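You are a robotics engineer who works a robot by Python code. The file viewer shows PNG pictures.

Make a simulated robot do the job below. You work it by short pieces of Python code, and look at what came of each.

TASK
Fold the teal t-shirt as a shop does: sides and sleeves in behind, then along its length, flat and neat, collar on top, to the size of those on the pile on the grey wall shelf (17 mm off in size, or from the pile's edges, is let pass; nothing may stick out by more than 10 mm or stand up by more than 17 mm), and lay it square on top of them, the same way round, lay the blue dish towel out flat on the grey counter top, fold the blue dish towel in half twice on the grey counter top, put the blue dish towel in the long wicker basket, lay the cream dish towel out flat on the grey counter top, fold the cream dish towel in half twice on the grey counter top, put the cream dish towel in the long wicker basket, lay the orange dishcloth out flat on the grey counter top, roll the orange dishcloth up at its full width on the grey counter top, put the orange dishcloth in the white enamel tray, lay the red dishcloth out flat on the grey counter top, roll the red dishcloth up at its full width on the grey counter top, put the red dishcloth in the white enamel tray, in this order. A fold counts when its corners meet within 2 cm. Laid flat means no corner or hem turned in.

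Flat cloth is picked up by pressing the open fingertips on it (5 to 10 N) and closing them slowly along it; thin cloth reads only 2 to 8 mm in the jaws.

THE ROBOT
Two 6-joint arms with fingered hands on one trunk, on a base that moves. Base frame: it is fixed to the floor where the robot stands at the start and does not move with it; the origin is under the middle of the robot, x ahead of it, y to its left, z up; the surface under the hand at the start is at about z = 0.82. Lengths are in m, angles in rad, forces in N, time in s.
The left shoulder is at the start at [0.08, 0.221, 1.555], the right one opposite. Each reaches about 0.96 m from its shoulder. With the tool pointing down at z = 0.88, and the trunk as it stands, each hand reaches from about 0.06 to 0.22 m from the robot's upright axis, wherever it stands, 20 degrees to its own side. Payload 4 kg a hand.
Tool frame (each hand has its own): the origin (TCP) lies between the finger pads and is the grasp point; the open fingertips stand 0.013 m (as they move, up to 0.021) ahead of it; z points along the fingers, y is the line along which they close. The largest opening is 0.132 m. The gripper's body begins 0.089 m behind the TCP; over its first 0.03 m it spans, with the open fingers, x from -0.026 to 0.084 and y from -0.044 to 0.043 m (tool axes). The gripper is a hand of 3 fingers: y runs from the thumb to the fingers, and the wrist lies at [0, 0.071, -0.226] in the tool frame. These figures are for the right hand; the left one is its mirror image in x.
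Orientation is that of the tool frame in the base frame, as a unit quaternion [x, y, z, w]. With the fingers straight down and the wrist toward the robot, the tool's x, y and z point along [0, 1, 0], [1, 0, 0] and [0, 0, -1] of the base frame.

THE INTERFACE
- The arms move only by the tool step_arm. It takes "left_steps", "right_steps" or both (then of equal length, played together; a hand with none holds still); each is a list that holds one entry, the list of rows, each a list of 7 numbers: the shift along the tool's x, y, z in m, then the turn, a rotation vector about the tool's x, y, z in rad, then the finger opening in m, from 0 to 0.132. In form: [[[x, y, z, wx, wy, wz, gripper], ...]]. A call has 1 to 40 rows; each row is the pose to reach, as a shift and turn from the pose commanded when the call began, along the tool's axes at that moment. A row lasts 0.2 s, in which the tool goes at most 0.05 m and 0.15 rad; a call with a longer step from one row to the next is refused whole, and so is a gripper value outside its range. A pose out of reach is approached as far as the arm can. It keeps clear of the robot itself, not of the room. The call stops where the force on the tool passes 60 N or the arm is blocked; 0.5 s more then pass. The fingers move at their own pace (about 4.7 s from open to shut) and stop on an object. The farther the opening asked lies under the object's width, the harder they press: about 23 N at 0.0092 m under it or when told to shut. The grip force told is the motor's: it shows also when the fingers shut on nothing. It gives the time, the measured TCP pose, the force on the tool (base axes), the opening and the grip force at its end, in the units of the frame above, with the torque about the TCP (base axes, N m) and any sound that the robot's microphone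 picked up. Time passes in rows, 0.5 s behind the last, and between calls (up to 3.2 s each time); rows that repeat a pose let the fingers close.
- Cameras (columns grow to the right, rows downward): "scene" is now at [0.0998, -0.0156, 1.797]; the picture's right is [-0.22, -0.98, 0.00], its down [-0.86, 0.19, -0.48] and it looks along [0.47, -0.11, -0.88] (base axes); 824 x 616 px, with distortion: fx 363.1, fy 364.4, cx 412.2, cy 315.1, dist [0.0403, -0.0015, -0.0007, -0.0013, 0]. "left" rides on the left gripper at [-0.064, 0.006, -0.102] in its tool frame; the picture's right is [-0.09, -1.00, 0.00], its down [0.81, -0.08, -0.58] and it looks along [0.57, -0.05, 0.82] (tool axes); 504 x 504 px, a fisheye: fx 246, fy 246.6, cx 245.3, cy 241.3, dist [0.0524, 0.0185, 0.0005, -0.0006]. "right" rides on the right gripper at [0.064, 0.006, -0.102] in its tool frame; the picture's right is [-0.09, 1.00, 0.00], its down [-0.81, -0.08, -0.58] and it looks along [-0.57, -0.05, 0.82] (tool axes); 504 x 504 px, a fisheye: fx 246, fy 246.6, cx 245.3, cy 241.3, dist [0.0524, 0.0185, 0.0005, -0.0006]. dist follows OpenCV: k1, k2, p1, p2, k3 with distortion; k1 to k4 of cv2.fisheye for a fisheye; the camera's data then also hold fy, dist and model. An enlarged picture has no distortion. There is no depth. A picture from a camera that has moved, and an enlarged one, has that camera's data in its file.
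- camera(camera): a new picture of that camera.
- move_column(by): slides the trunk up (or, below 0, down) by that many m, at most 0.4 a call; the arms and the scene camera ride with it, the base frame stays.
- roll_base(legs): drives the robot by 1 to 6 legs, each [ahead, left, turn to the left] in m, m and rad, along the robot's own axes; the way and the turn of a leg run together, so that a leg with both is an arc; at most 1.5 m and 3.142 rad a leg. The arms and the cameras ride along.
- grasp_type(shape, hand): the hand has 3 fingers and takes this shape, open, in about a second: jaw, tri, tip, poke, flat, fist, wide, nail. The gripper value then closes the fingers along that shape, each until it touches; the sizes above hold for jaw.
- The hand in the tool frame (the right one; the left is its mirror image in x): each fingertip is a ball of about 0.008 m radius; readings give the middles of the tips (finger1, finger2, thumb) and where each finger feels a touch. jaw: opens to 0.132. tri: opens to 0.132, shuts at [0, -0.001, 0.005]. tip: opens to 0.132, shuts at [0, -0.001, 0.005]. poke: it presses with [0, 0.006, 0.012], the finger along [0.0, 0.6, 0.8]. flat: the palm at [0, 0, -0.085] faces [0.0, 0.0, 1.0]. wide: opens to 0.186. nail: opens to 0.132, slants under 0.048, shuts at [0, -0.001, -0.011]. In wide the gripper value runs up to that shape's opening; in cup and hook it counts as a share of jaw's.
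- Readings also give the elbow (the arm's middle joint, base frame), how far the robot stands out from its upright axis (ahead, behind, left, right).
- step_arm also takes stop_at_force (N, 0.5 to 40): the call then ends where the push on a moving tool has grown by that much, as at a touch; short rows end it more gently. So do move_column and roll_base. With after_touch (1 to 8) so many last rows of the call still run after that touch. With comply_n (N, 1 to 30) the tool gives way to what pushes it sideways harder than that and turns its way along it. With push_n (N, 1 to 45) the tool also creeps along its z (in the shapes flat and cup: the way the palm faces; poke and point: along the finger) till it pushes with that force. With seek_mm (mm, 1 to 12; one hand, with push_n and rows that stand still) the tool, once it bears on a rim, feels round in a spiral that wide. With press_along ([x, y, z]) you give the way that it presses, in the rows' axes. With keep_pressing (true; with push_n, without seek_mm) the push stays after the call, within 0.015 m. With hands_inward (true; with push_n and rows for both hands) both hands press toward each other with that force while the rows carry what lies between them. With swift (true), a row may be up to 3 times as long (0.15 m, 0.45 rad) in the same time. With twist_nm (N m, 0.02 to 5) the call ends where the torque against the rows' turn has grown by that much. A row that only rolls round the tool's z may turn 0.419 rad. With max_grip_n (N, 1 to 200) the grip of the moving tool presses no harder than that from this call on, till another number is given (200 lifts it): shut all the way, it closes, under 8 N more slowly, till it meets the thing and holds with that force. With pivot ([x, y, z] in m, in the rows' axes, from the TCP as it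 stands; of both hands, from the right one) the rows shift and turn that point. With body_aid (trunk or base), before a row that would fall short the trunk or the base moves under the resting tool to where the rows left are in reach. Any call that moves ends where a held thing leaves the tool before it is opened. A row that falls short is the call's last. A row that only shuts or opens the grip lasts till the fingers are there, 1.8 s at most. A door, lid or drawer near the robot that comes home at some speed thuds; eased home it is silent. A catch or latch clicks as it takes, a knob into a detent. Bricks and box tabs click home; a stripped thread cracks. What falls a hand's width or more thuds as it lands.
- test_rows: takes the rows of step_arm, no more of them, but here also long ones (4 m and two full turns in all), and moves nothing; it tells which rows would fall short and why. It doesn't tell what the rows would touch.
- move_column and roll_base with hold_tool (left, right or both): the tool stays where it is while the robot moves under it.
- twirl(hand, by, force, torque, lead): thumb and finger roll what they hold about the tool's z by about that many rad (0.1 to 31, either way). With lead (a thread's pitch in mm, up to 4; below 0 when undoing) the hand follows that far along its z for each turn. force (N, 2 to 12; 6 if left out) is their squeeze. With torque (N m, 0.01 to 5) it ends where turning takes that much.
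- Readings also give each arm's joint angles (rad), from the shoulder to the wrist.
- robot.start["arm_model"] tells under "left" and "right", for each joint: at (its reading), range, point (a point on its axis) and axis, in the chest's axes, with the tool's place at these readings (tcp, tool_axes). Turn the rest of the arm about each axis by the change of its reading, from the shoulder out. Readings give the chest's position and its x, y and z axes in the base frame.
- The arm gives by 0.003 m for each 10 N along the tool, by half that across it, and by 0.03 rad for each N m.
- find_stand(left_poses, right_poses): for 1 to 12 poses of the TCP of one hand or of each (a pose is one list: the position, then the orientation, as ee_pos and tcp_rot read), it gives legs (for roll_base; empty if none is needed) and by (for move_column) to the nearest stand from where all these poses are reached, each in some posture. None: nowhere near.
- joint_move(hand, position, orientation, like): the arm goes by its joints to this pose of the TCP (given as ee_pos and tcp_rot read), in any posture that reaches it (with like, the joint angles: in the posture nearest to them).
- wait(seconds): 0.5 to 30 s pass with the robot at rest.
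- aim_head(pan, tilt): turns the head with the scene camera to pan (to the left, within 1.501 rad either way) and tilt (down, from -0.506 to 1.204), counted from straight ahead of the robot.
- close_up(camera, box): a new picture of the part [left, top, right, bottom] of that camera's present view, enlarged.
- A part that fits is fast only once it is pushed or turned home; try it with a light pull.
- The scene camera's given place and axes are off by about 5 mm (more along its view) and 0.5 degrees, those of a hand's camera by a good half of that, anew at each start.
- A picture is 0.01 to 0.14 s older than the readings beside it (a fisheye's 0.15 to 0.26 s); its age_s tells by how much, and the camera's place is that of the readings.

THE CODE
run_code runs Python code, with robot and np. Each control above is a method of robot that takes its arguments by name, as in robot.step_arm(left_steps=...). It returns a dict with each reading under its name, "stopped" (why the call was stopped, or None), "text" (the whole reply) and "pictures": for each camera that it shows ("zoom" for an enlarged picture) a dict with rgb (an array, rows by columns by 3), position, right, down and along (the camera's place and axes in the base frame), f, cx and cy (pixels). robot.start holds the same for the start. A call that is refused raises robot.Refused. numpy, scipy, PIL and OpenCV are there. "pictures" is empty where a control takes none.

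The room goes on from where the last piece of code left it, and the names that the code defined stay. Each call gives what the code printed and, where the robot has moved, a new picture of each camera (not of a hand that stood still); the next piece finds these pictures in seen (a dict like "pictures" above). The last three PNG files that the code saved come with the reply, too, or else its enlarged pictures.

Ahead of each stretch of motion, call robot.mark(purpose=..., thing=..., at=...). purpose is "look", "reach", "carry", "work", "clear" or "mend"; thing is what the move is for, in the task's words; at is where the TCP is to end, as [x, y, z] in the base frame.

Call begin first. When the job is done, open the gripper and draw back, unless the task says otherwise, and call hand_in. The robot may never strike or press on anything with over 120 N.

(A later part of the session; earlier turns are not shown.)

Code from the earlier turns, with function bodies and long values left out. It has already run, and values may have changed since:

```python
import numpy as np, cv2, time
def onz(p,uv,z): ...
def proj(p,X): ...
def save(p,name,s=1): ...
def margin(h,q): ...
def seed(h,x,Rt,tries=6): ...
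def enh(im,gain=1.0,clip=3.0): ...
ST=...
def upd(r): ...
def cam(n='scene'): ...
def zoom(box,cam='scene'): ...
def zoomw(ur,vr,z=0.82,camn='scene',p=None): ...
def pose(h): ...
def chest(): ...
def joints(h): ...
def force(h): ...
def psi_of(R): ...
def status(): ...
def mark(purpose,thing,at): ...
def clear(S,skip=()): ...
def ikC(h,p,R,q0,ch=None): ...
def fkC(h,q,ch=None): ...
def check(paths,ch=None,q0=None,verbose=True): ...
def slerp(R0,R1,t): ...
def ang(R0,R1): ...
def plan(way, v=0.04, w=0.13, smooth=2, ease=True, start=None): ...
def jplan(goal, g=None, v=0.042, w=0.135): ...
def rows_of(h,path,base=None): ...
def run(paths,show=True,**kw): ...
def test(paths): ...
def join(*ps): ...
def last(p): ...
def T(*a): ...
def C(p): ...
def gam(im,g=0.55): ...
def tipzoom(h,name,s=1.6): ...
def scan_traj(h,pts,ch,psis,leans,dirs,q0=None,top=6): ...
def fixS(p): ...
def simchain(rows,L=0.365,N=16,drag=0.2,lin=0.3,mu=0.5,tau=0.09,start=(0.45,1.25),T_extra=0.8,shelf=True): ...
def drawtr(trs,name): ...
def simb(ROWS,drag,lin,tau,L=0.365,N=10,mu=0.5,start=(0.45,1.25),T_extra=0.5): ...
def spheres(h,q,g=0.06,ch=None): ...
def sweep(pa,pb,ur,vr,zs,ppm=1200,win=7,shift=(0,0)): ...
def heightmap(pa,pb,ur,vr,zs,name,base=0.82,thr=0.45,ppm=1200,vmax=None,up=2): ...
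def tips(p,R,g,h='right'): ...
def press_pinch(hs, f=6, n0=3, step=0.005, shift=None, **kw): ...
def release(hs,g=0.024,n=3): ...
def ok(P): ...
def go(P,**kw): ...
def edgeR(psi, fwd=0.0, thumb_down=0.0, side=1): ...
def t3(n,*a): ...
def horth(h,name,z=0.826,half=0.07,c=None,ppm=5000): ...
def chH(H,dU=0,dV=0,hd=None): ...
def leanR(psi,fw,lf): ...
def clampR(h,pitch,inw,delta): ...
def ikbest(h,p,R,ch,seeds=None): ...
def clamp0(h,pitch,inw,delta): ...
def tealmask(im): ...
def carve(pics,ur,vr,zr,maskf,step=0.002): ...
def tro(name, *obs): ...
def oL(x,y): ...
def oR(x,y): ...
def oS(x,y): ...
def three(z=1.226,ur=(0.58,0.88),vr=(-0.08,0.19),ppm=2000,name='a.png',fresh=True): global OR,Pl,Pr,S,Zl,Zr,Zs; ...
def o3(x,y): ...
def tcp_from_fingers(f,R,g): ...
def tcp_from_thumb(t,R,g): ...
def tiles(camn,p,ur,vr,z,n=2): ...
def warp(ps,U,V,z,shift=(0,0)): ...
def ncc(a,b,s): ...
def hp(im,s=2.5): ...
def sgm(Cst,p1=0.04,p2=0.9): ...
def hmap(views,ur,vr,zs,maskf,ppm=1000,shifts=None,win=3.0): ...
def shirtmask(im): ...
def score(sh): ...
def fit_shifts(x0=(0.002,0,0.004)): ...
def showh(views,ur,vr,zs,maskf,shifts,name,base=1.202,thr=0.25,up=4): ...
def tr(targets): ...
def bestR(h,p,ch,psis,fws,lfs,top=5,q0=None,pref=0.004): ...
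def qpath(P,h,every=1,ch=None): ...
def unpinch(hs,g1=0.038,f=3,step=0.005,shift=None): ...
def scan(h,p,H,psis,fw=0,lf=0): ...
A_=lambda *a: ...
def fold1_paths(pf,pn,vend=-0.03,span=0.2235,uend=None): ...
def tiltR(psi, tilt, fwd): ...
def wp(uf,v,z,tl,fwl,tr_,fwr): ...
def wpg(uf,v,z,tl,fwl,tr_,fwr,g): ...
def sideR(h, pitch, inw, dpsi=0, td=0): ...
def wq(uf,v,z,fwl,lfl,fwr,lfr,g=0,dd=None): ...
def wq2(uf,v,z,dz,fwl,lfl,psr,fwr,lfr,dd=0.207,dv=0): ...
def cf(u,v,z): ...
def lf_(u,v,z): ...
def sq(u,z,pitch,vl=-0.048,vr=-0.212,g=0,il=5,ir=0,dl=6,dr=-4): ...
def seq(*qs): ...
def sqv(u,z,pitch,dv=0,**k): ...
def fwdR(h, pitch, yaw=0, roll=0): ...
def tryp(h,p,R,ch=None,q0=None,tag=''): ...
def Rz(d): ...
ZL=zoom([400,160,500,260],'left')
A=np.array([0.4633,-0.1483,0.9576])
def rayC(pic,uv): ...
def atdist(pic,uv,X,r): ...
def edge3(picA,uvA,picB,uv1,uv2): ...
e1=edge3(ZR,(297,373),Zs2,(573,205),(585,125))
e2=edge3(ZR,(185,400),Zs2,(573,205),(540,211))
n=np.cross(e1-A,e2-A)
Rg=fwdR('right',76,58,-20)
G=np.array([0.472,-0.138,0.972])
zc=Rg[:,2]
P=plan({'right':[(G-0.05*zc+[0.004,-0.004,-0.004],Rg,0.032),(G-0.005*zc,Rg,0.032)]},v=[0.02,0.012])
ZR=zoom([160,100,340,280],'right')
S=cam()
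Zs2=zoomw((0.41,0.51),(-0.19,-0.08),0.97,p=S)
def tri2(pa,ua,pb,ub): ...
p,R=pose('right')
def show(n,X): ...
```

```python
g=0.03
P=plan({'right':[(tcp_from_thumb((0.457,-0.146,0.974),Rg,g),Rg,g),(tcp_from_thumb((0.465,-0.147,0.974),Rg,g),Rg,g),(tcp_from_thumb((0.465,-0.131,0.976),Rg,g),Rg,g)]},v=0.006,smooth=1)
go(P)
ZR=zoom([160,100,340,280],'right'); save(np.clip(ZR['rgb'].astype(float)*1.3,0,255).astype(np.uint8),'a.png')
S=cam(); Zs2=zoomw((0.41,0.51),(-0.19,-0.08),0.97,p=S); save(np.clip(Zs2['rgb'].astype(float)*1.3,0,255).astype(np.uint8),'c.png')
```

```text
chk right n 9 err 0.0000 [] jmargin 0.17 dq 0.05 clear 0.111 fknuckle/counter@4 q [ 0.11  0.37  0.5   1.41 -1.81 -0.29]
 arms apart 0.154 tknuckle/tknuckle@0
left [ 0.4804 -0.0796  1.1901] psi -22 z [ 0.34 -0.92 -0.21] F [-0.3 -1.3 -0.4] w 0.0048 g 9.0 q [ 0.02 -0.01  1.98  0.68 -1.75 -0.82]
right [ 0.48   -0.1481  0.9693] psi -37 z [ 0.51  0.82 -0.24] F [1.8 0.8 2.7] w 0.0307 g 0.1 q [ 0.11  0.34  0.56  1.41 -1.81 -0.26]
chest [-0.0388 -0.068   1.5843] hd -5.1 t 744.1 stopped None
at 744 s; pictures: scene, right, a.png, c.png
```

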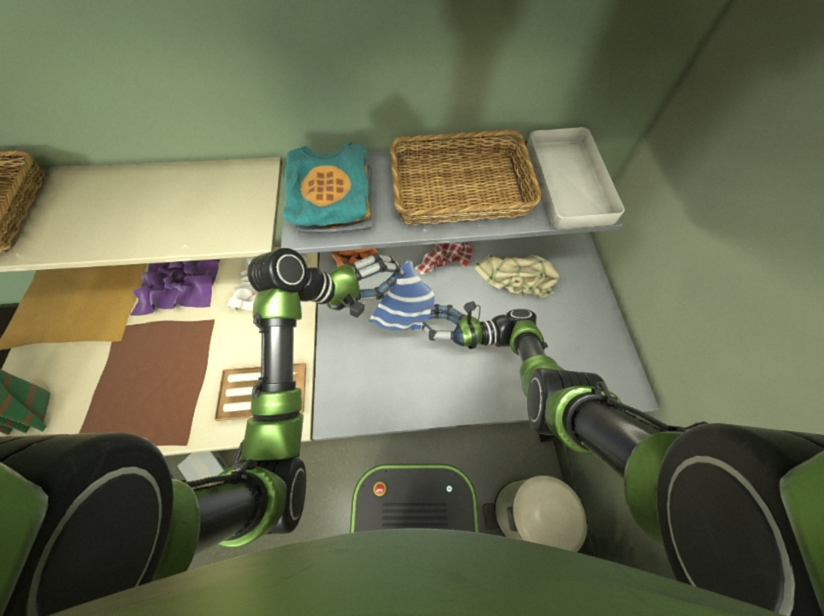

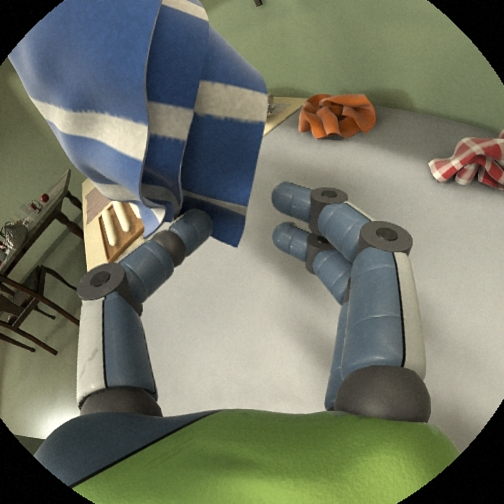

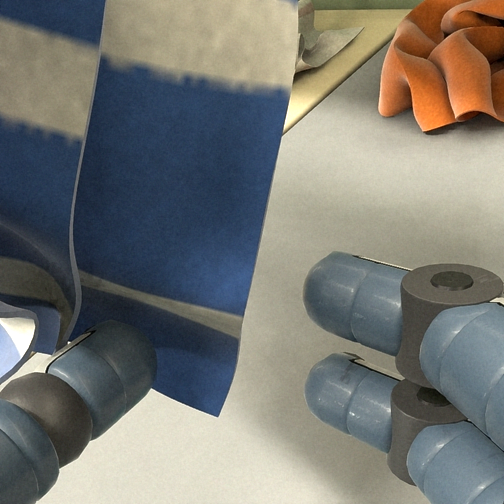

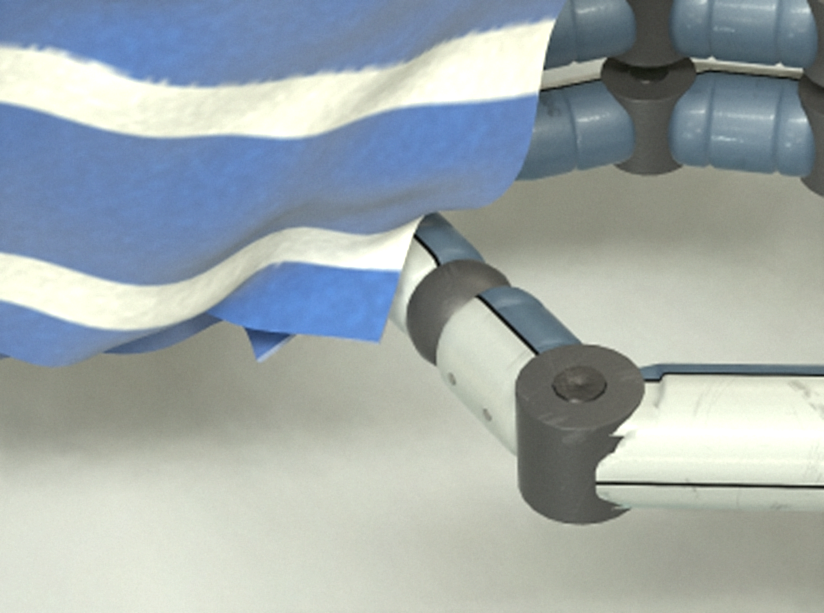

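```python
p,R=pose('right')
show('FT',tri2(ZR,(0,380),Zs2,(381,342)))
o,d=rayC(ZR,(220,416))
for t in np.linspace(-0.03,0.03,7):
    X=o+d*((p-o)@d+t); c=atdist(ZR,(291,92),X,0.074)
    print(np.round(X,4),np.round(R.T@(X-p),4),np.round(proj(Zs2,X)),[np.round((Y-X)/0.074,2) for Y in c])
ZL=zoom([380,120,504,260],'left'); save(ZL['rgb'],'b.png')
```

```text
FT [ 0.4443 -0.1285  0.9908] res 0.002 tool [ 0.0049 -0.0452 -0.0074]
[ 0.4673 -0.1718  0.9865] [ 0.0101 -0.0019 -0.0302] [630. 195.] [array([ 0.01, -0.65,  0.76]), array([0.8 , 0.59, 0.12])]
[ 0.4684 -0.1648  0.9794] [ 0.0042 -0.0027 -0.0221] [584. 212.] [array([ 0.08, -0.61,  0.78]), array([0.82, 0.54, 0.19])]
[ 0.4694 -0.1577  0.9724] [-0.0017 -0.0035 -0.0141] [539. 229.] [array([ 0.15, -0.57,  0.81]), array([0.83, 0.49, 0.27])]
[ 0.4704 -0.1507  0.9653] [-0.0076 -0.0044 -0.0061] [494. 246.] [array([ 0.24, -0.51,  0.83]), array([0.84, 0.43, 0.35])]
[ 0.4714 -0.1437  0.9583] [-0.0136 -0.0052  0.0019] [450. 263.] [array([ 0.33, -0.44,  0.84]), array([0.83, 0.35, 0.44])]
[ 0.4724 -0.1367  0.9512] [-0.0195 -0.006   0.01  ] [406. 279.] [array([ 0.44, -0.34,  0.83]), array([0.81, 0.24, 0.54])]
[ 0.4734 -0.1297  0.9442] [-0.0254 -0.0069  0.018 ] [363. 295.] [array([ 0.62, -0.13,  0.77]), array([0.72, 0.03, 0.69])]
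at 744 s; pictures: b.png
```

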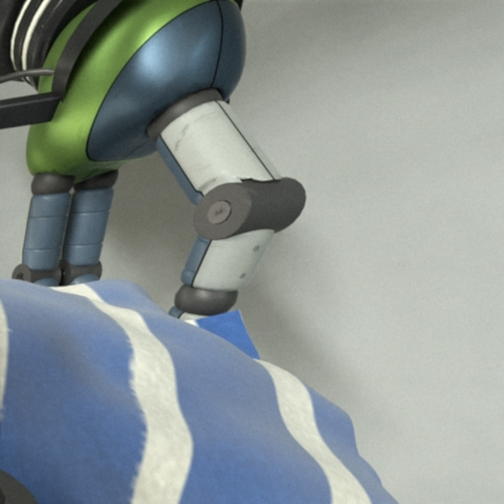

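```python
Rg2=fwdR('right',74,65,-20); g=0.034; T=np.array([0.464,-0.118,0.979])
P=plan({'right':[(tcp_from_thumb(T,Rg2,g),Rg2,g)]},v=0.005,w=0.04)
go(P)
ZR=zoom([160,100,340,280],'right'); save(np.clip(ZR['rgb'].astype(float)*1.3,0,255).astype(np.uint8),'a.png')
```

```text
chk right n 6 err 0.0006 [] jmargin 0.17 dq 0.12 clear 0.103 cam/shelf@5 q [ 0.07  0.55  0.21  1.29 -1.82 -0.4 ]
 arms apart 0.149 tknuckle/tknuckle@5
left [ 0.4801 -0.0796  1.1902] psi -22 z [ 0.34 -0.92 -0.21] F [-0.6 -1.4 -0.4] w 0.0048 g 8.8 q [ 0.02 -0.01  1.98  0.68 -1.75 -0.82]
right [ 0.4839 -0.1337  0.9713] psi -31 z [ 0.41  0.87 -0.27] F [2.5 0.6 3.3] w 0.0336 g 0.1 q [ 0.07  0.49  0.34  1.31 -1.84 -0.35]
chest [-0.0388 -0.068   1.5843] hd -5.1 t 746.0 stopped None
at 746 s; pictures: scene, right, a.png
```

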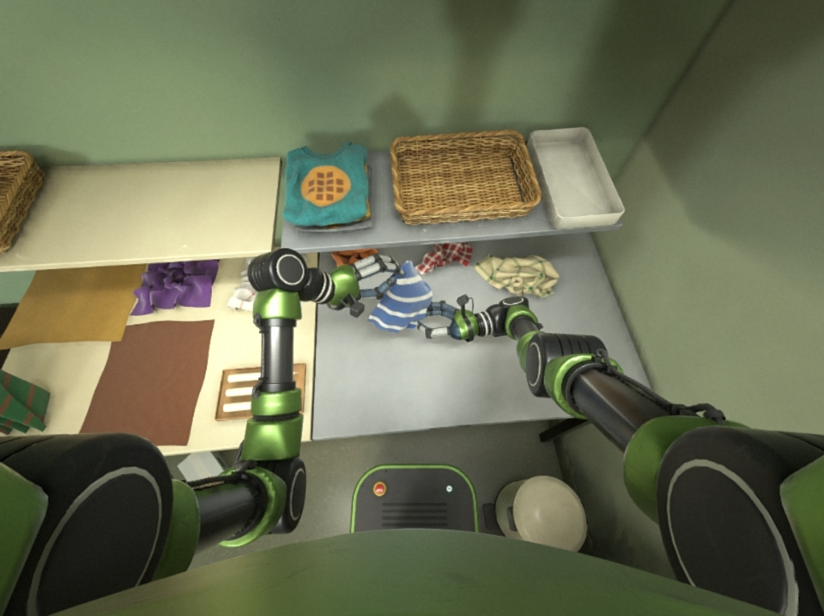

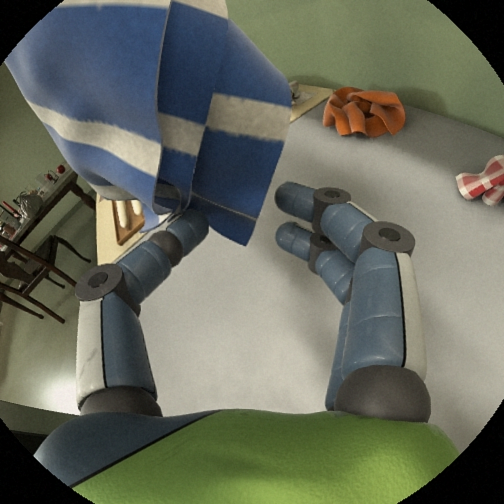

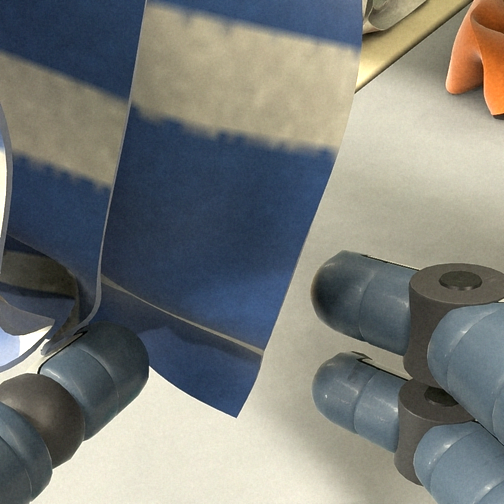

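```python
S=cam(); Zs2=zoomw((0.42,0.52),(-0.18,-0.07),0.97,p=S); save(np.clip(Zs2['rgb'].astype(float)*1.3,0,255).astype(np.uint8),'c.png')
p,R=pose('right')
o,d=rayC(ZR,(237,417))
for t in np.linspace(-0.02,0.03,6):
    X=o+d*((p-o)@d+t); c=atdist(ZR,(335,150),X,0.074)
    print(np.round(X,4),np.round(R.T@(X-p),4),np.round(proj(Zs2,X)),[np.round(R.T@(Y-p),3) for Y in c])
```

```text
[ 0.4767 -0.1528  0.9807] [ 0.0038  0.0003 -0.0221] [570. 218.] [array([ 0.057,  0.01 , -0.073]), array([0.029, 0.025, 0.043])]
[ 0.477  -0.1461  0.9733] [-0.0022 -0.0003 -0.0141] [527. 240.] [array([ 0.054,  0.011, -0.061]), array([0.028, 0.026, 0.048])]
[ 0.4774 -0.1394  0.9659] [-0.0081 -0.0009 -0.0061] [485. 261.] [array([ 0.051,  0.013, -0.049]), array([0.027, 0.026, 0.053])]
[ 0.4777 -0.1326  0.9585] [-0.0141 -0.0015  0.0019] [443. 282.] [array([ 0.048,  0.015, -0.036]), array([0.026, 0.027, 0.057])]
[ 0.4781 -0.1259  0.9511] [-0.02   -0.002   0.0099] [403. 303.] [array([ 0.044,  0.017, -0.021]), array([0.025, 0.027, 0.061])]
[ 0.4784 -0.1192  0.9437] [-0.026  -0.0026  0.0179] [362. 324.] [array([ 0.041,  0.019, -0.006]), array([0.024, 0.028, 0.063])]
at 746 s; pictures: c.png
```

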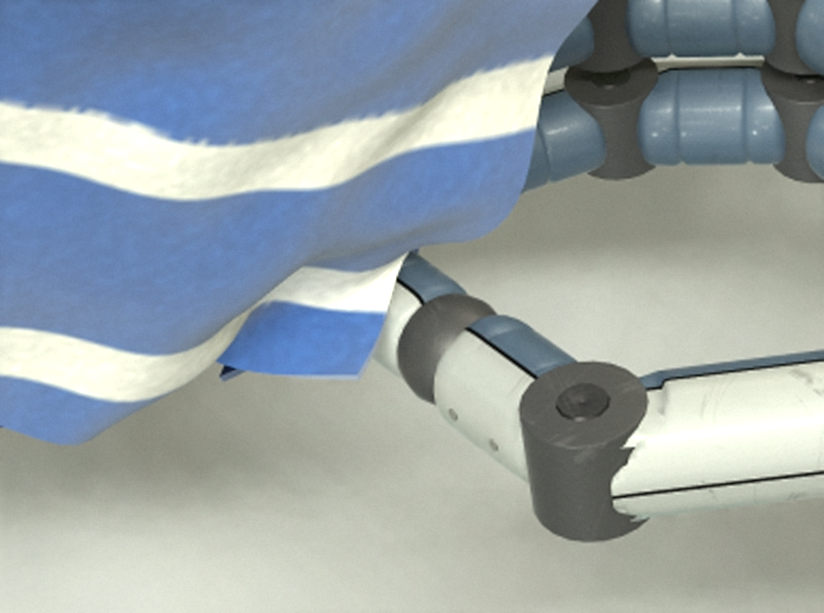

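```python
qR=joints('right'); qL=joints('left')
pL,RLc=pose('left'); off=np.array([0.472,-0.138,0.972])-pL
for (U,V,z,dy,pit) in [(0.48,-0.08,1.19,0,78),(0.44,-0.10,1.15,-20,85),(0.42,-0.12,1.14,-30,88),(0.44,-0.14,1.14,-35,90),(0.40,-0.10,1.13,-35,90)]:
    R=Rz(-65+dy)@sideR('left',pit,5,12); p=np.array([U,V,z]); q,e=ikC('left',p,R,qL)[:2]
    G=p+Rz(dy)@off; s='L m %.2f e %.3f G %s'%(margin('left',q),e,np.round(G,3))
    for roll in (-20,-45,-65):
        best=None
        for hd in range(55,115,5):
            q2,e2=ikC('right',G,fwdR('right',80,hd,roll),qR)[:2]
            if e2<0.002 and margin('right',q2)>0.08: best=hd
        s+=f' | roll{roll}: {best} rel {None if best is None else best-dy}'
    print(s)
```

```text
L m 0.25 e 0.000 G [ 0.472 -0.138  0.972] | roll-20: 60 rel 60 | roll-45: 55 rel 55 | roll-65: None rel None
L m 0.22 e 0.000 G [ 0.412 -0.152  0.932] | roll-20: 55 rel 75 | roll-45: None rel None | roll-65: None rel None
L m 0.18 e 0.000 G [ 0.384 -0.166  0.922] | roll-20: 55 rel 85 | roll-45: None rel None | roll-65: None rel None
L m 0.18 e 0.000 G [ 0.4   -0.183  0.922] | roll-20: None rel None | roll-45: None rel None | roll-65: None rel None
L m 0.12 e 0.000 G [ 0.36  -0.143  0.912] | roll-20: 60 rel 95 | roll-45: None rel None | roll-65: None rel None
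at 746 s; pictures: none, as the robot has not moved
```

```python
RLt=Rz(-95)@sideR('left',87,5,12); pLt=np.array([0.425,-0.10,1.145]); G=pLt+Rz(-30)@off; print(G)
Rg=fwdR('right',80,58,-12); p,R=pose('right')
P=plan({'left':[(pL,RLc,0),(pLt,RLt,0)],'right':[(p-0.045*R[:,2],Rg,0.034),(G-0.06*Rg[:,2],Rg,0.034)]},v=0.02,w=0.08)
go(P)
ZR=zoom([160,60,340,240],'right'); save(np.clip(ZR['rgb'].astype(float)*1.3,0,255).astype(np.uint8),'a.png')
S=cam(); Zs2=zoomw((G[0]-0.05,G[0]+0.05),(G[1]-0.06,G[1]+0.05),G[2],p=S); save(np.clip(Zs2['rgb'].astype(float)*1.3,0,255).astype(np.uint8),'c.png')
```

```text
[ 0.3888 -0.1465  0.9268]
 chk left n 12 err 0.0001 [] jmargin 0.13 dq 0.08 clear 0.049 wrist/shelf@11 q [ 0.02  0.11  1.6   0.85 -1.88 -1.37]
 chk right n 12 err 0.0001 [] jmargin 0.03 dq 0.16 clear 0.086 wrist/counter@11 q [ 0.34  0.1   0.75  1.18 -1.98 -0.53]
 arms apart 0.150 tknuckle/tknuckle@0
left [ 0.4252 -0.1006  1.1452] psi -23 z [-0.18 -0.98 -0.05] F [-0.5 -2.  -0.8] w 0.0048 g 9.1 q [ 0.02  0.1   1.61  0.85 -1.88 -1.37]
right [ 0.3567 -0.1971  0.9384] psi -34 z [ 0.52  0.83 -0.18] F [2.4 0.7 3.1] w 0.0336 g 0.1 q [ 0.35  0.08  0.8   1.19 -1.98 -0.5 ]
chest [-0.0393 -0.0682  1.5843] hd -5.1 t 749.2 stopped None
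at 750 s; pictures: scene, right, left, a.png, c.png
```

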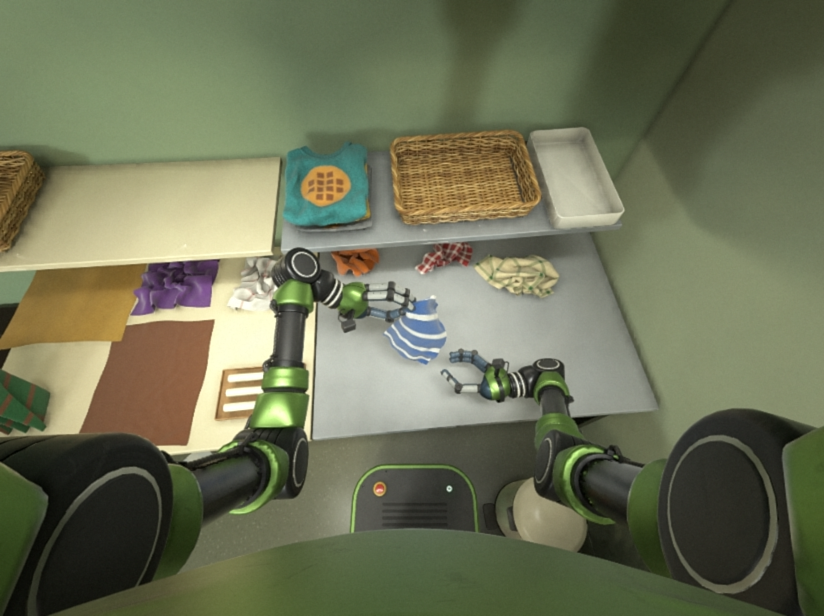

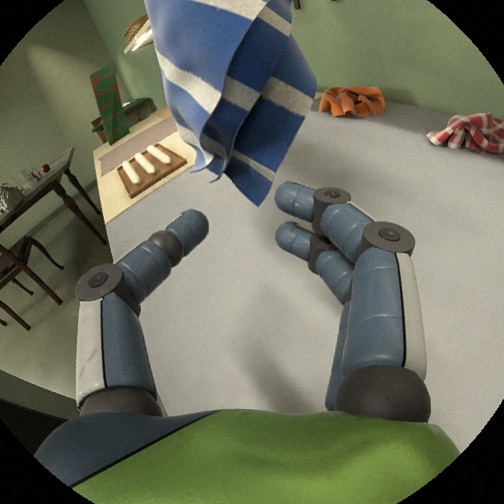

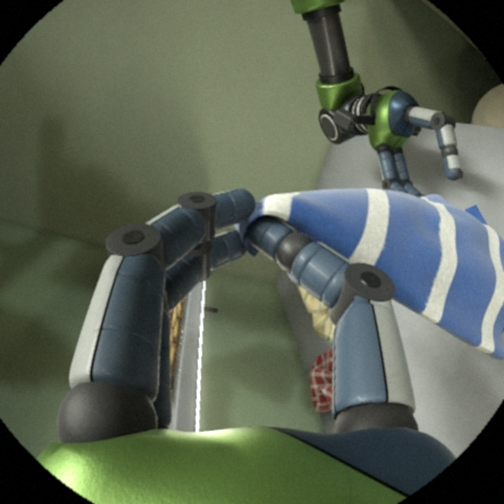

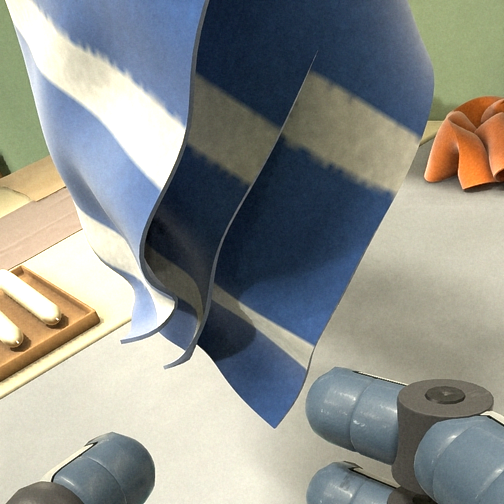

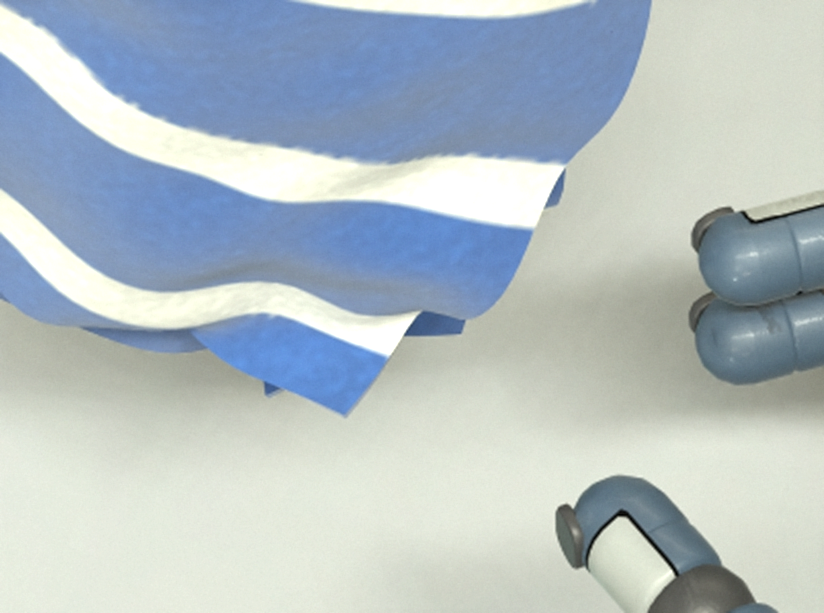

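```python
p,R=pose('right')
Ar=tri2(ZR,(276,428),Zs2,(462,334)); show('A',Ar); A=Ar[0]
show('FT',tri2(ZR,(122,342),Zs2,(346,416))); show('FB',tri2(ZR,(165,367),Zs2,(268,397)))
e2=edge3(ZR,(235,395),Zs2,(462,334),(405,336)); print('short',np.round(R.T@(e2-A)/np.linalg.norm(e2-A),2),np.linalg.norm(e2-A))
for uv,r in [((308,372),0.024),((313,347),0.036),((395,193),0.074)]:
    for X in atdist(ZR,uv,A,r): print(r,np.round(R.T@(X-p),4),np.round(proj(Zs2,X)))
```

```text
A [ 0.3864 -0.1627  0.9137] res 0.0003 tool [-0.0144  0.0102  0.0487]
FT [ 0.3615 -0.1387  0.9506] res 0.0011 tool [ 0.0153 -0.0308  0.049 ]
FB [ 0.3732 -0.1274  0.931 ] res 0.0015 tool [-0.     -0.0235  0.068 ]
short [ 0.27 -0.61  0.74] 0.0196235830157766
0.024 [0.006  0.0192 0.0397] [531. 245.]
0.024 [-0.0053  0.0219  0.0676] [393. 216.]
0.036 [0.0157 0.0198 0.0313] [577. 225.]
0.036 [-0.0014  0.0248  0.0789] [342. 168.]
0.074 [0.0487 0.0343 0.0183] [685.  68.]
0.074 [0.0412 0.0486 0.0789] [397. -85.]
at 750 s; pictures: none, as the robot has not moved
```

```python
g=0.024; T=p+R@np.array([0.001,0.0,0.063]); Rg=R.copy()
P=plan({'right':[(tcp_from_thumb(p+R@np.array([0.0,-0.002,0.03]),Rg,g),Rg,g),(tcp_from_thumb(T,Rg,g),Rg,g)]},v=0.01,w=0.04)
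go(P)
ZR=zoom([160,100,340,280],'right'); save(np.clip(ZR['rgb'].astype(float)*1.3,0,255).astype(np.uint8),'a.png')
S=cam(); Zs2=zoomw((G[0]-0.05,G[0]+0.05),(G[1]-0.06,G[1]+0.05),G[2],p=S); save(np.clip(Zs2['rgb'].astype(float)*1.3,0,255).astype(np.uint8),'c.png')
```

```text
chk right n 9 err 0.0001 [] jmargin 0.03 dq 0.07 clear 0.074 fknuckle/counter@8 q [ 0.19  0.33  0.35  1.25 -1.81 -0.66]
 arms apart 0.167 tknuckle/tknuckle@8
left [ 0.4256 -0.1006  1.1452] psi -23 z [-0.17 -0.98 -0.05] F [-0.5 -2.  -0.9] w 0.0048 g 8.9 q [ 0.02  0.1   1.61  0.85 -1.88 -1.37]
right [ 0.4044 -0.159   0.9238] psi -34 z [ 0.52  0.83 -0.18] F [2.1 0.5 2.9] w 0.0226 g 0.0 q [ 0.18  0.29  0.41  1.26 -1.82 -0.63]
chest [-0.0385 -0.0682  1.5843] hd -5.1 t 752.9 stopped None
at 753 s; pictures: scene, right, a.png, c.png
```

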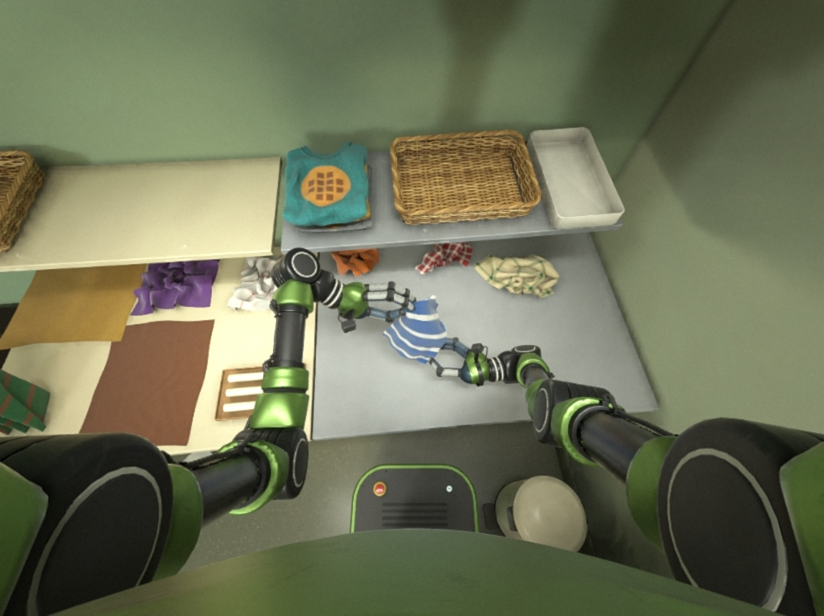

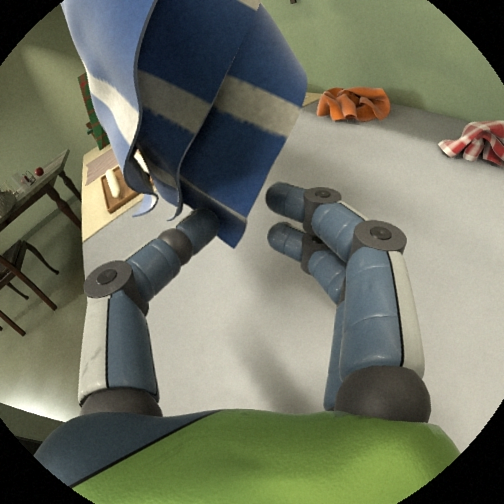

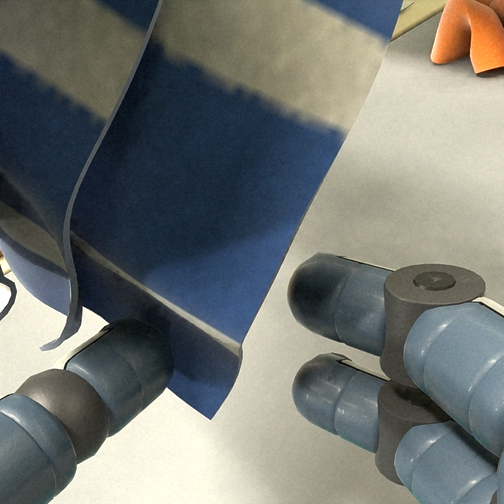

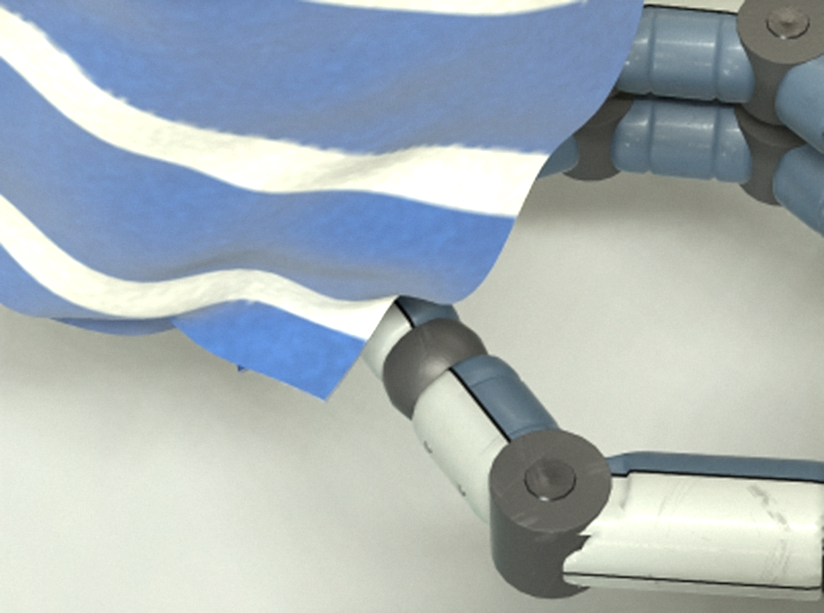

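```python
p,R=pose('right'); T=p+R@np.array([0.002,-0.021+0.002,0.004+0.002])
rows=[(tcp_from_thumb(T,R,gg),R,gg) for gg in (0.019,0.014,0.009,0.004,0,0,0,0)]
run({'right':rows})
ZR=zoom([160,100,340,280],'right'); save(np.clip(ZR['rgb'].astype(float)*1.3,0,255).astype(np.uint8),'a.png'); print(ST['right_fingertips'])
```

```text
left [ 0.4254 -0.1006  1.1453] psi -23 z [-0.17 -0.98 -0.05] F [-0.3 -2.  -0.8] w 0.0048 g 8.7 q [ 0.02  0.1   1.61  0.85 -1.88 -1.37]
right [ 0.3986 -0.1518  0.928 ] psi -34 z [ 0.52  0.83 -0.18] F [2.3 0.4 2.9] w 0.0 g 9.2 q [ 0.17  0.22  0.56  1.29 -1.83 -0.56]
chest [-0.0389 -0.0681  1.5843] hd -5.1 t 754.9 stopped None
[[0.0117, 0.0054, 0.0063], [-0.0122, 0.004, 0.0058], [0.0004, -0.0061, 0.0052]]
at 755 s; pictures: scene, right, a.png
```

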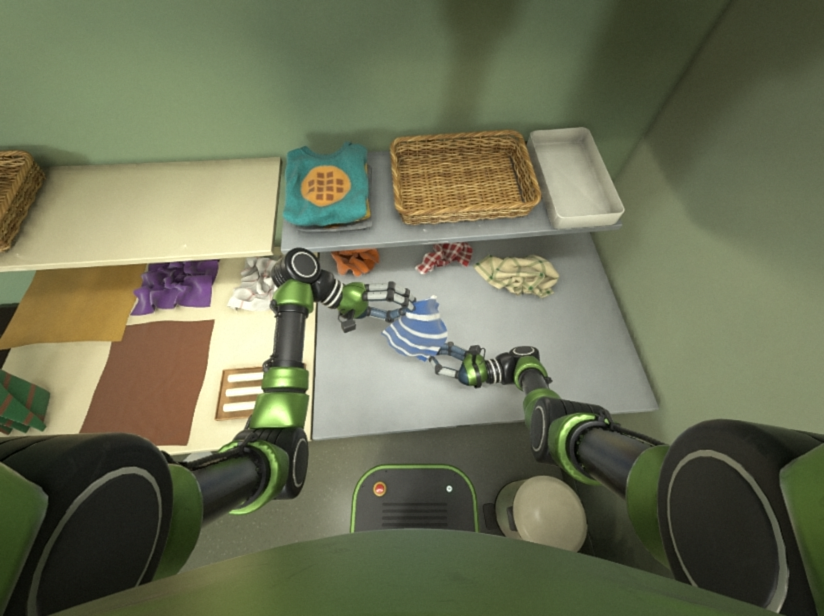

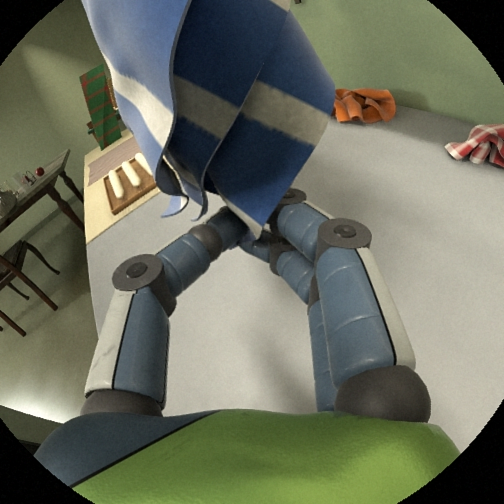

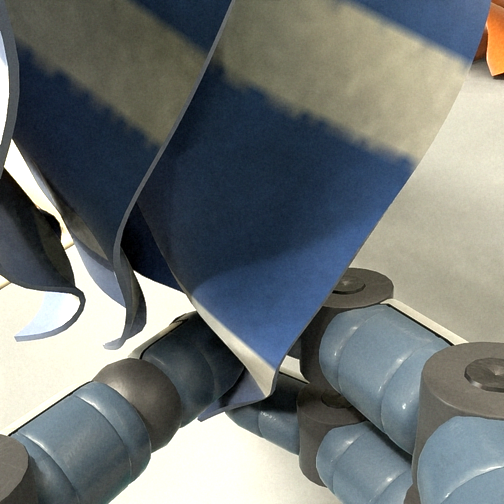

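```python
qR=joints('right')
q0=np.array([0,-0.2,0,2.3,0,-1.5,0.])
for U,V in [(0.47,-0.2),(0.50,-0.2),(0.47,-0.1),(0.50,-0.35)]:
    for pit,inw in [(70,0),(85,0),(100,0),(85,20),(85,-20)]:
        R=Rz(inw)@sideR('right',pit,0,0); q,e=ikC('right',np.array([U,V,1.38]),R,q0)[:2]
        print(U,V,pit,inw,'m %.2f e %.3f'%(margin('right',q),e),np.round(q,2))
```

```text
0.47 -0.2 70 0 m 0.00 e 0.090 [-0.44  0.2   0.    2.56 -0.22 -2.01  0.17]
0.47 -0.2 85 0 m 0.00 e 0.002 [-0.47 -0.03  0.    2.57 -0.27 -1.79  0.22]
0.47 -0.2 100 0 m 0.05 e 0.000 [-0.5  -0.21  0.    2.52 -0.36 -1.31  0.31]
0.47 -0.2 85 20 m 0.00 e 0.009 [-0.17 -0.04  0.    2.57  0.19 -1.77 -0.15]
0.47 -0.2 85 -20 m 0.09 e 0.000 [-0.69  0.08  0.    2.44 -0.66 -1.91  0.53]
0.5 -0.2 70 0 m 0.00 e 0.074 [-0.4   0.25  0.    2.46 -0.19 -2.01  0.16]
0.5 -0.2 85 0 m 0.07 e 0.000 [-0.43  0.04  0.    2.49 -0.24 -1.77  0.2 ]
0.5 -0.2 100 0 m 0.12 e 0.000 [-0.45 -0.14  0.    2.45 -0.32 -1.31  0.28]
0.5 -0.2 85 20 m 0.07 e 0.000 [-0.16  0.04  0.    2.5   0.2  -1.76 -0.16]
0.5 -0.2 85 -20 m 0.13 e 0.000 [-0.64  0.14  0.    2.36 -0.62 -1.88  0.51]
0.47 -0.1 70 0 m 0.00 e 0.081 [-0.73  0.28  0.    2.41 -0.38 -2.01  0.33]
0.47 -0.1 85 0 m 0.14 e 0.000 [-0.78  0.09  0.    2.42 -0.49 -1.83  0.4 ]
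0.47 -0.1 100 0 m 0.19 e 0.000 [-0.82 -0.06  0.    2.37 -0.62 -1.43  0.52]
0.47 -0.1 85 20 m 0.06 e 0.000 [-0.54  0.03  0.    2.51 -0.07 -1.75  0.06]
0.47 -0.1 85 -20 m 0.05 e 0.000 [-0.92  0.23  0.    2.24 -0.78 -1.96  0.68]
0.5 -0.35 70 0 m 0.00 e 0.076 [ 0.1   0.23  0.    2.49  0.12 -2.01 -0.09]
0.5 -0.35 85 0 m 0.05 e 0.000 [ 0.12  0.02  0.    2.52  0.15 -1.76 -0.12]
0.5 -0.35 100 0 m 0.09 e 0.000 [ 0.13 -0.17  0.    2.47  0.2  -1.28 -0.17]
0.5 -0.35 85 20 m 0.15 e 0.000 [ 0.35  0.1   0.    2.41  0.55 -1.86 -0.45]
0.5 -0.35 85 -20 m 0.07 e 0.000 [-0.16  0.04  0.    2.5  -0.3  -1.78  0.24]
at 755 s; pictures: none, as the robot has not moved
```

```python
mark('mend','blue dish towel',(0.50,-0.30,1.38))
pL,RLc=pose('left')
RT=Rz(25)@sideR('right',95,0,0)
Pa=plan({'right':[((0.41,-0.22,1.0),fwdR('right',80,42,15),0),((0.44,-0.29,1.12),fwdR('right',82,28,55),0)],
         'left':[(pL+[0,-0.005,-0.01],RLc,0),(pL+[0,-0.015,-0.025],RLc,0.012)]},v=0.03)
Pb=plan({'right':[((0.46,-0.30,1.19),fwdR('right',85,25,75),0),((0.50,-0.30,1.38),RT,0)],
         'left':[(pL+[0,0.0,-0.025],RLc,0.04),((0.41,-0.14,1.04),fwdR('left',76,55,20),0.045)]},v=[0.012,0.025],start=last(Pa))
P=join(Pa,Pb); check(P); print(len(Pa['left']),len(Pb['left']),ok(P))
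```

```text
chk right n 31 err 0.0001 [] jmargin 0.16 dq 0.20 clear 0.085 fknuckle/counter@0 q [ 0.27 -0.02  2.41  0.63 -1.59 -0.52]
 chk left n 31 err 0.0000 [] jmargin 0.13 dq 0.12 clear 0.039 wrist/shelf@12 q [-0.16 -0.2   1.61  1.18 -1.38 -0.2 ]
 arms apart 0.145 tknuckle/tknuckle@6
12 19 True
at 756 s; pictures: scene
```

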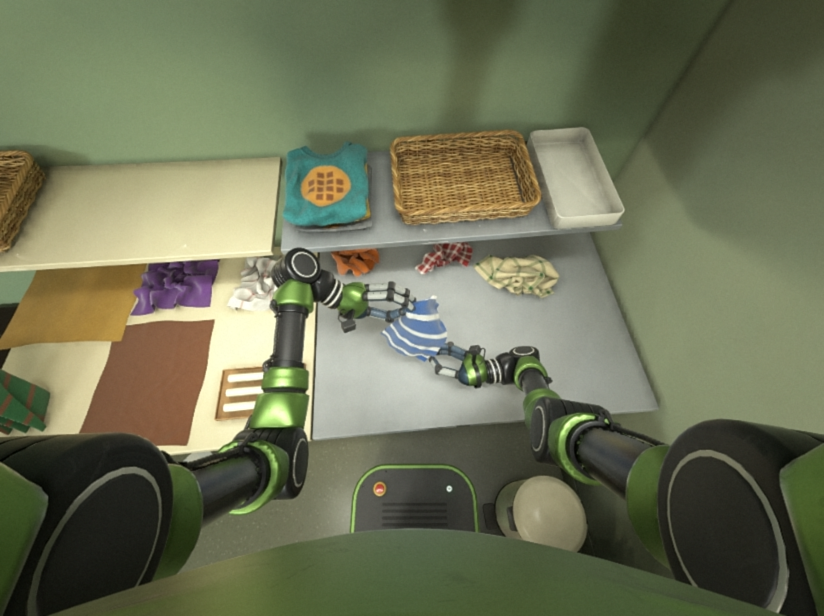

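```python
Pa['left']=[(a,b,0) for a,b,c in Pa['left']]
P=join(Pa,Pb); run(P)
S=cam(); Zs=zoomw((0.36,0.62),(-0.46,-0.14),1.05,p=S); save(Zs['rgb'],'a.png')
```

```text
left [ 0.4095 -0.1407  1.0398] psi 30 z [ 0.55 -0.8  -0.24] F [-0.7 -2.3 -0.2] w 0.0437 g 0.1 q [-0.16 -0.2   1.61  1.19 -1.38 -0.2 ]
right [ 0.4986 -0.3009  1.3805] psi -154 z [0.9  0.42 0.09] F [0.2 1.4 0.6] w 0.0 g 9.1 q [ 0.28 -0.03  2.42  0.63 -1.6  -0.52]
chest [-0.0401 -0.0683  1.5843] hd -5.1 t 766.0 stopped None
at 766 s; pictures: scene, right, left, a.png
```

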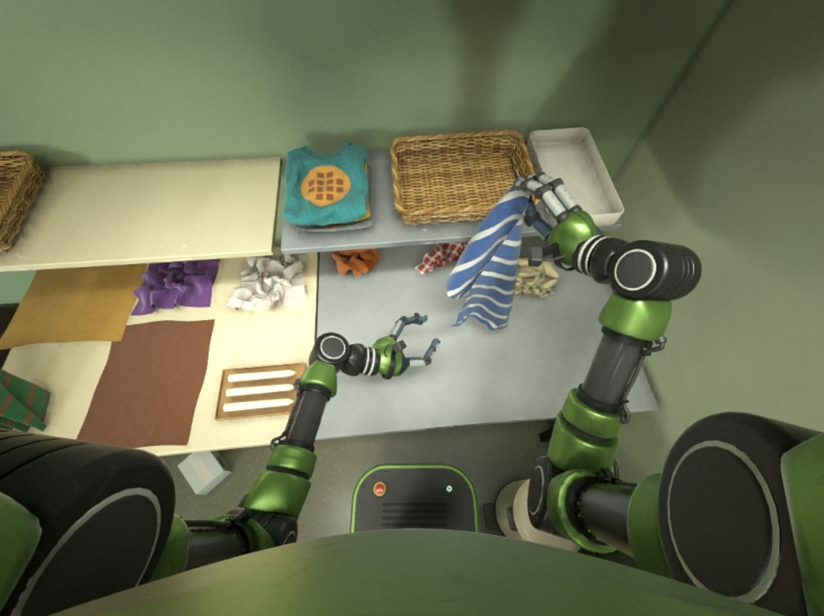

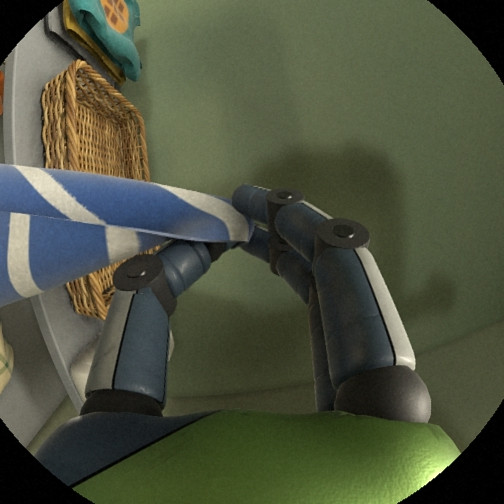

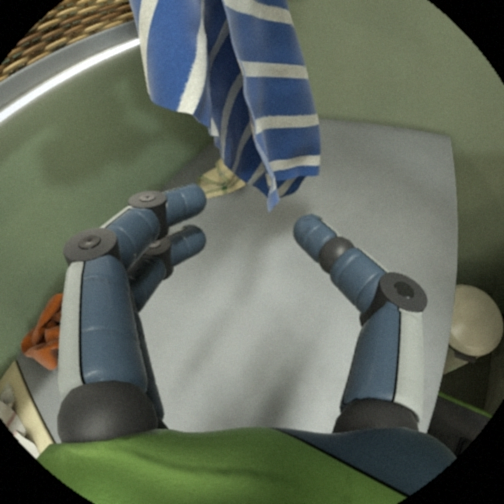

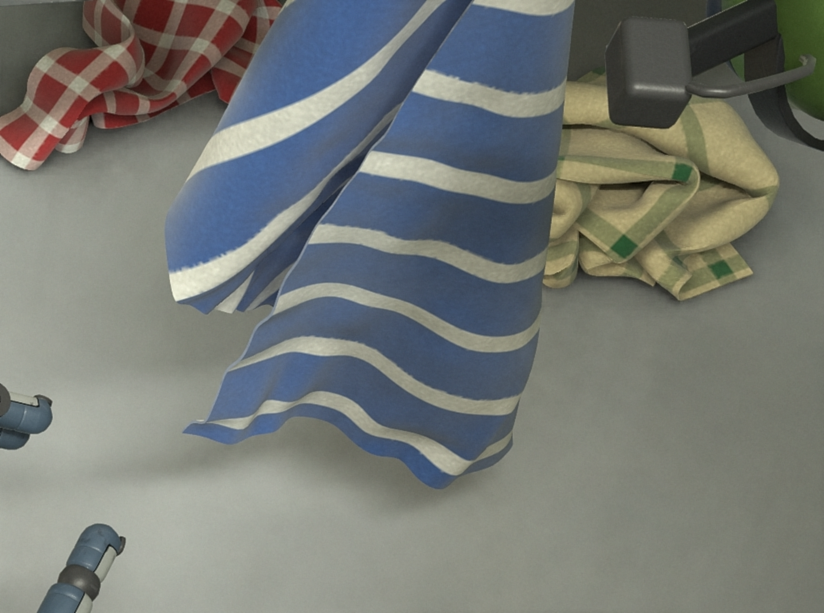

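```python
ZL=zoom([210,100,340,230],'left'); save(np.clip(ZL['rgb'].astype(float)*1.3,0,255).astype(np.uint8),'a.png')
X=tri2(cam('left'),(270,210),Zs,(183,432)); p,R=pose('left'); show('NT',X); X=X[0]
Zs2=zoomw((X[0]-0.04,X[0]+0.07),(X[1]-0.09,X[1]+0.03),X[2],p=S); save(np.clip(Zs2['rgb'].astype(float)*1.3,0,255).astype(np.uint8),'c.png')
```

```text
NT [ 0.4513 -0.2138  0.9766] res 0.0159 tool [ 0.0365 -0.021   0.0966]
at 771 s; pictures: a.png, c.png
```

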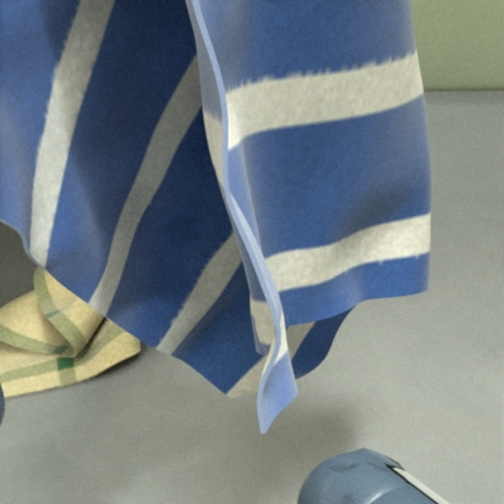

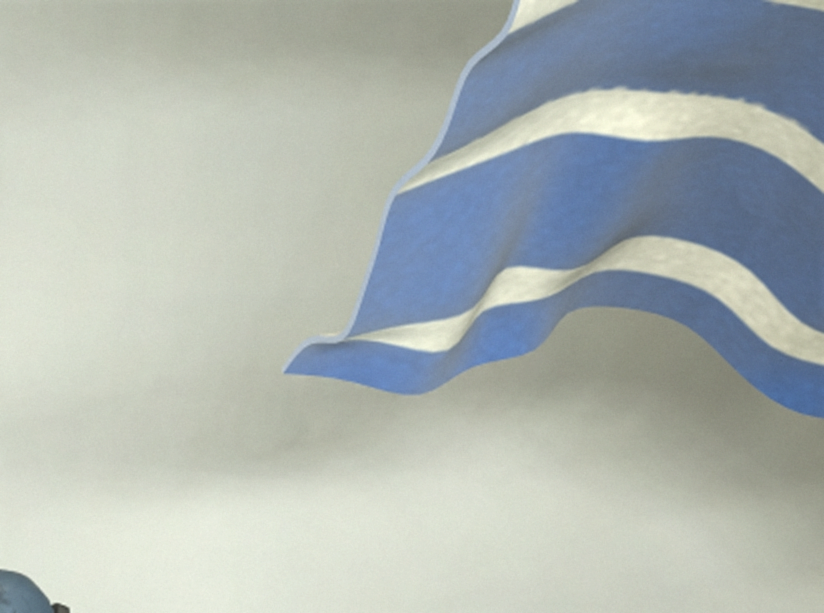

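```python
ZL=zoom([210,100,340,230],'left'); save(np.clip(ZL['rgb'].astype(float)*1.3,0,255).astype(np.uint8),'a.png')
S=cam(); Zs2=zoomw((X[0]-0.04,X[0]+0.07),(X[1]-0.09,X[1]+0.03),X[2],p=S); save(np.clip(Zs2['rgb'].astype(float)*1.3,0,255).astype(np.uint8),'c.png')
show('NT',tri2(ZL,(263,433),Zs2,(284,373))); show('st',tri2(ZL,(222,170),Zs2,(395,192)))
```

```text
NT [ 0.4426 -0.2226  0.9727] res 0.016 tool [ 0.0355 -0.0335  0.0997]
st [ 0.4474 -0.2349  1.0388] res 0.0098 tool [-0.0289 -0.0137  0.0965]
at 774 s; pictures: a.png, c.png
```

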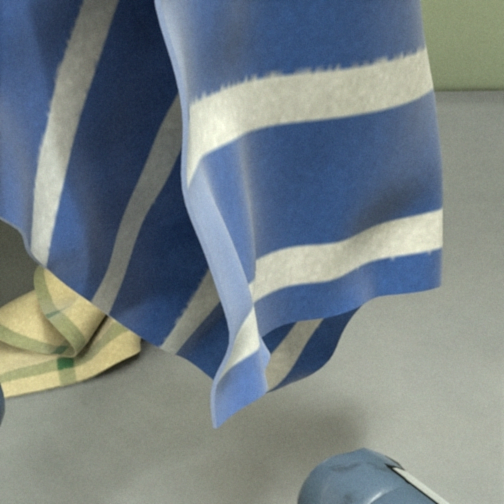

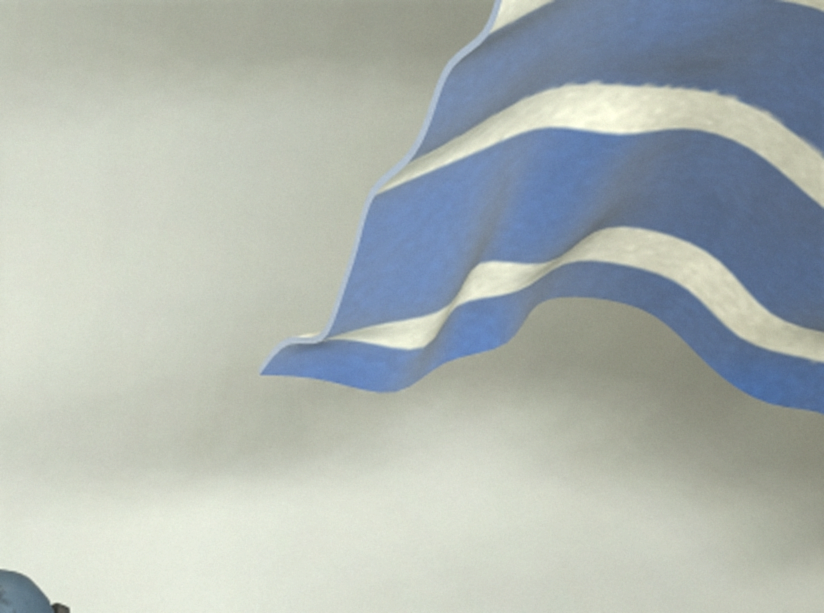

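```python
mark('reach','blue dish towel',(0.449,-0.243,0.994))
Rg=fwdR('left',76,66,5); G=np.array([0.451,-0.247,0.993]); zc=Rg[:,2]
P=plan({'left':[(G-0.06*zc+[0.004,0,0],Rg,0.048),(G-0.005*zc,Rg,0.048)]},v=[0.02,0.014])
go(P)
ZL=zoom([160,100,340,280],'left'); save(np.clip(ZL['rgb'].astype(float)*1.3,0,255).astype(np.uint8),'a.png')
S=cam(); Zs2=zoomw((X[0]-0.04,X[0]+0.07),(X[1]-0.09,X[1]+0.03),X[2],p=S); save(np.clip(Zs2['rgb'].astype(float)*1.3,0,255).astype(np.uint8),'c.png')
```

```text
chk left n 10 err 0.0000 [] jmargin 0.54 dq 0.11 clear 0.111 wrist/shelf@9 q [-0.32  0.17  1.    1.39 -1.38 -0.27]
 arms apart 0.257 cam/tknuckle@9
left [ 0.4494 -0.243   0.9945] psi 23 z [ 0.39 -0.89 -0.25] F [-1.  -2.5 -0.2] w 0.0474 g 0.1 q [-0.32  0.16  1.03  1.38 -1.38 -0.26]
right [ 0.4986 -0.3008  1.3805] psi -154 z [0.9  0.42 0.09] F [0.3 1.1 0.8] w 0.0 g 9.4 q [ 0.28 -0.03  2.42  0.63 -1.6  -0.52]
chest [-0.0393 -0.0688  1.5843] hd -5.1 t 776.3 stopped None
at 777 s; pictures: scene, left, a.png, c.png
```

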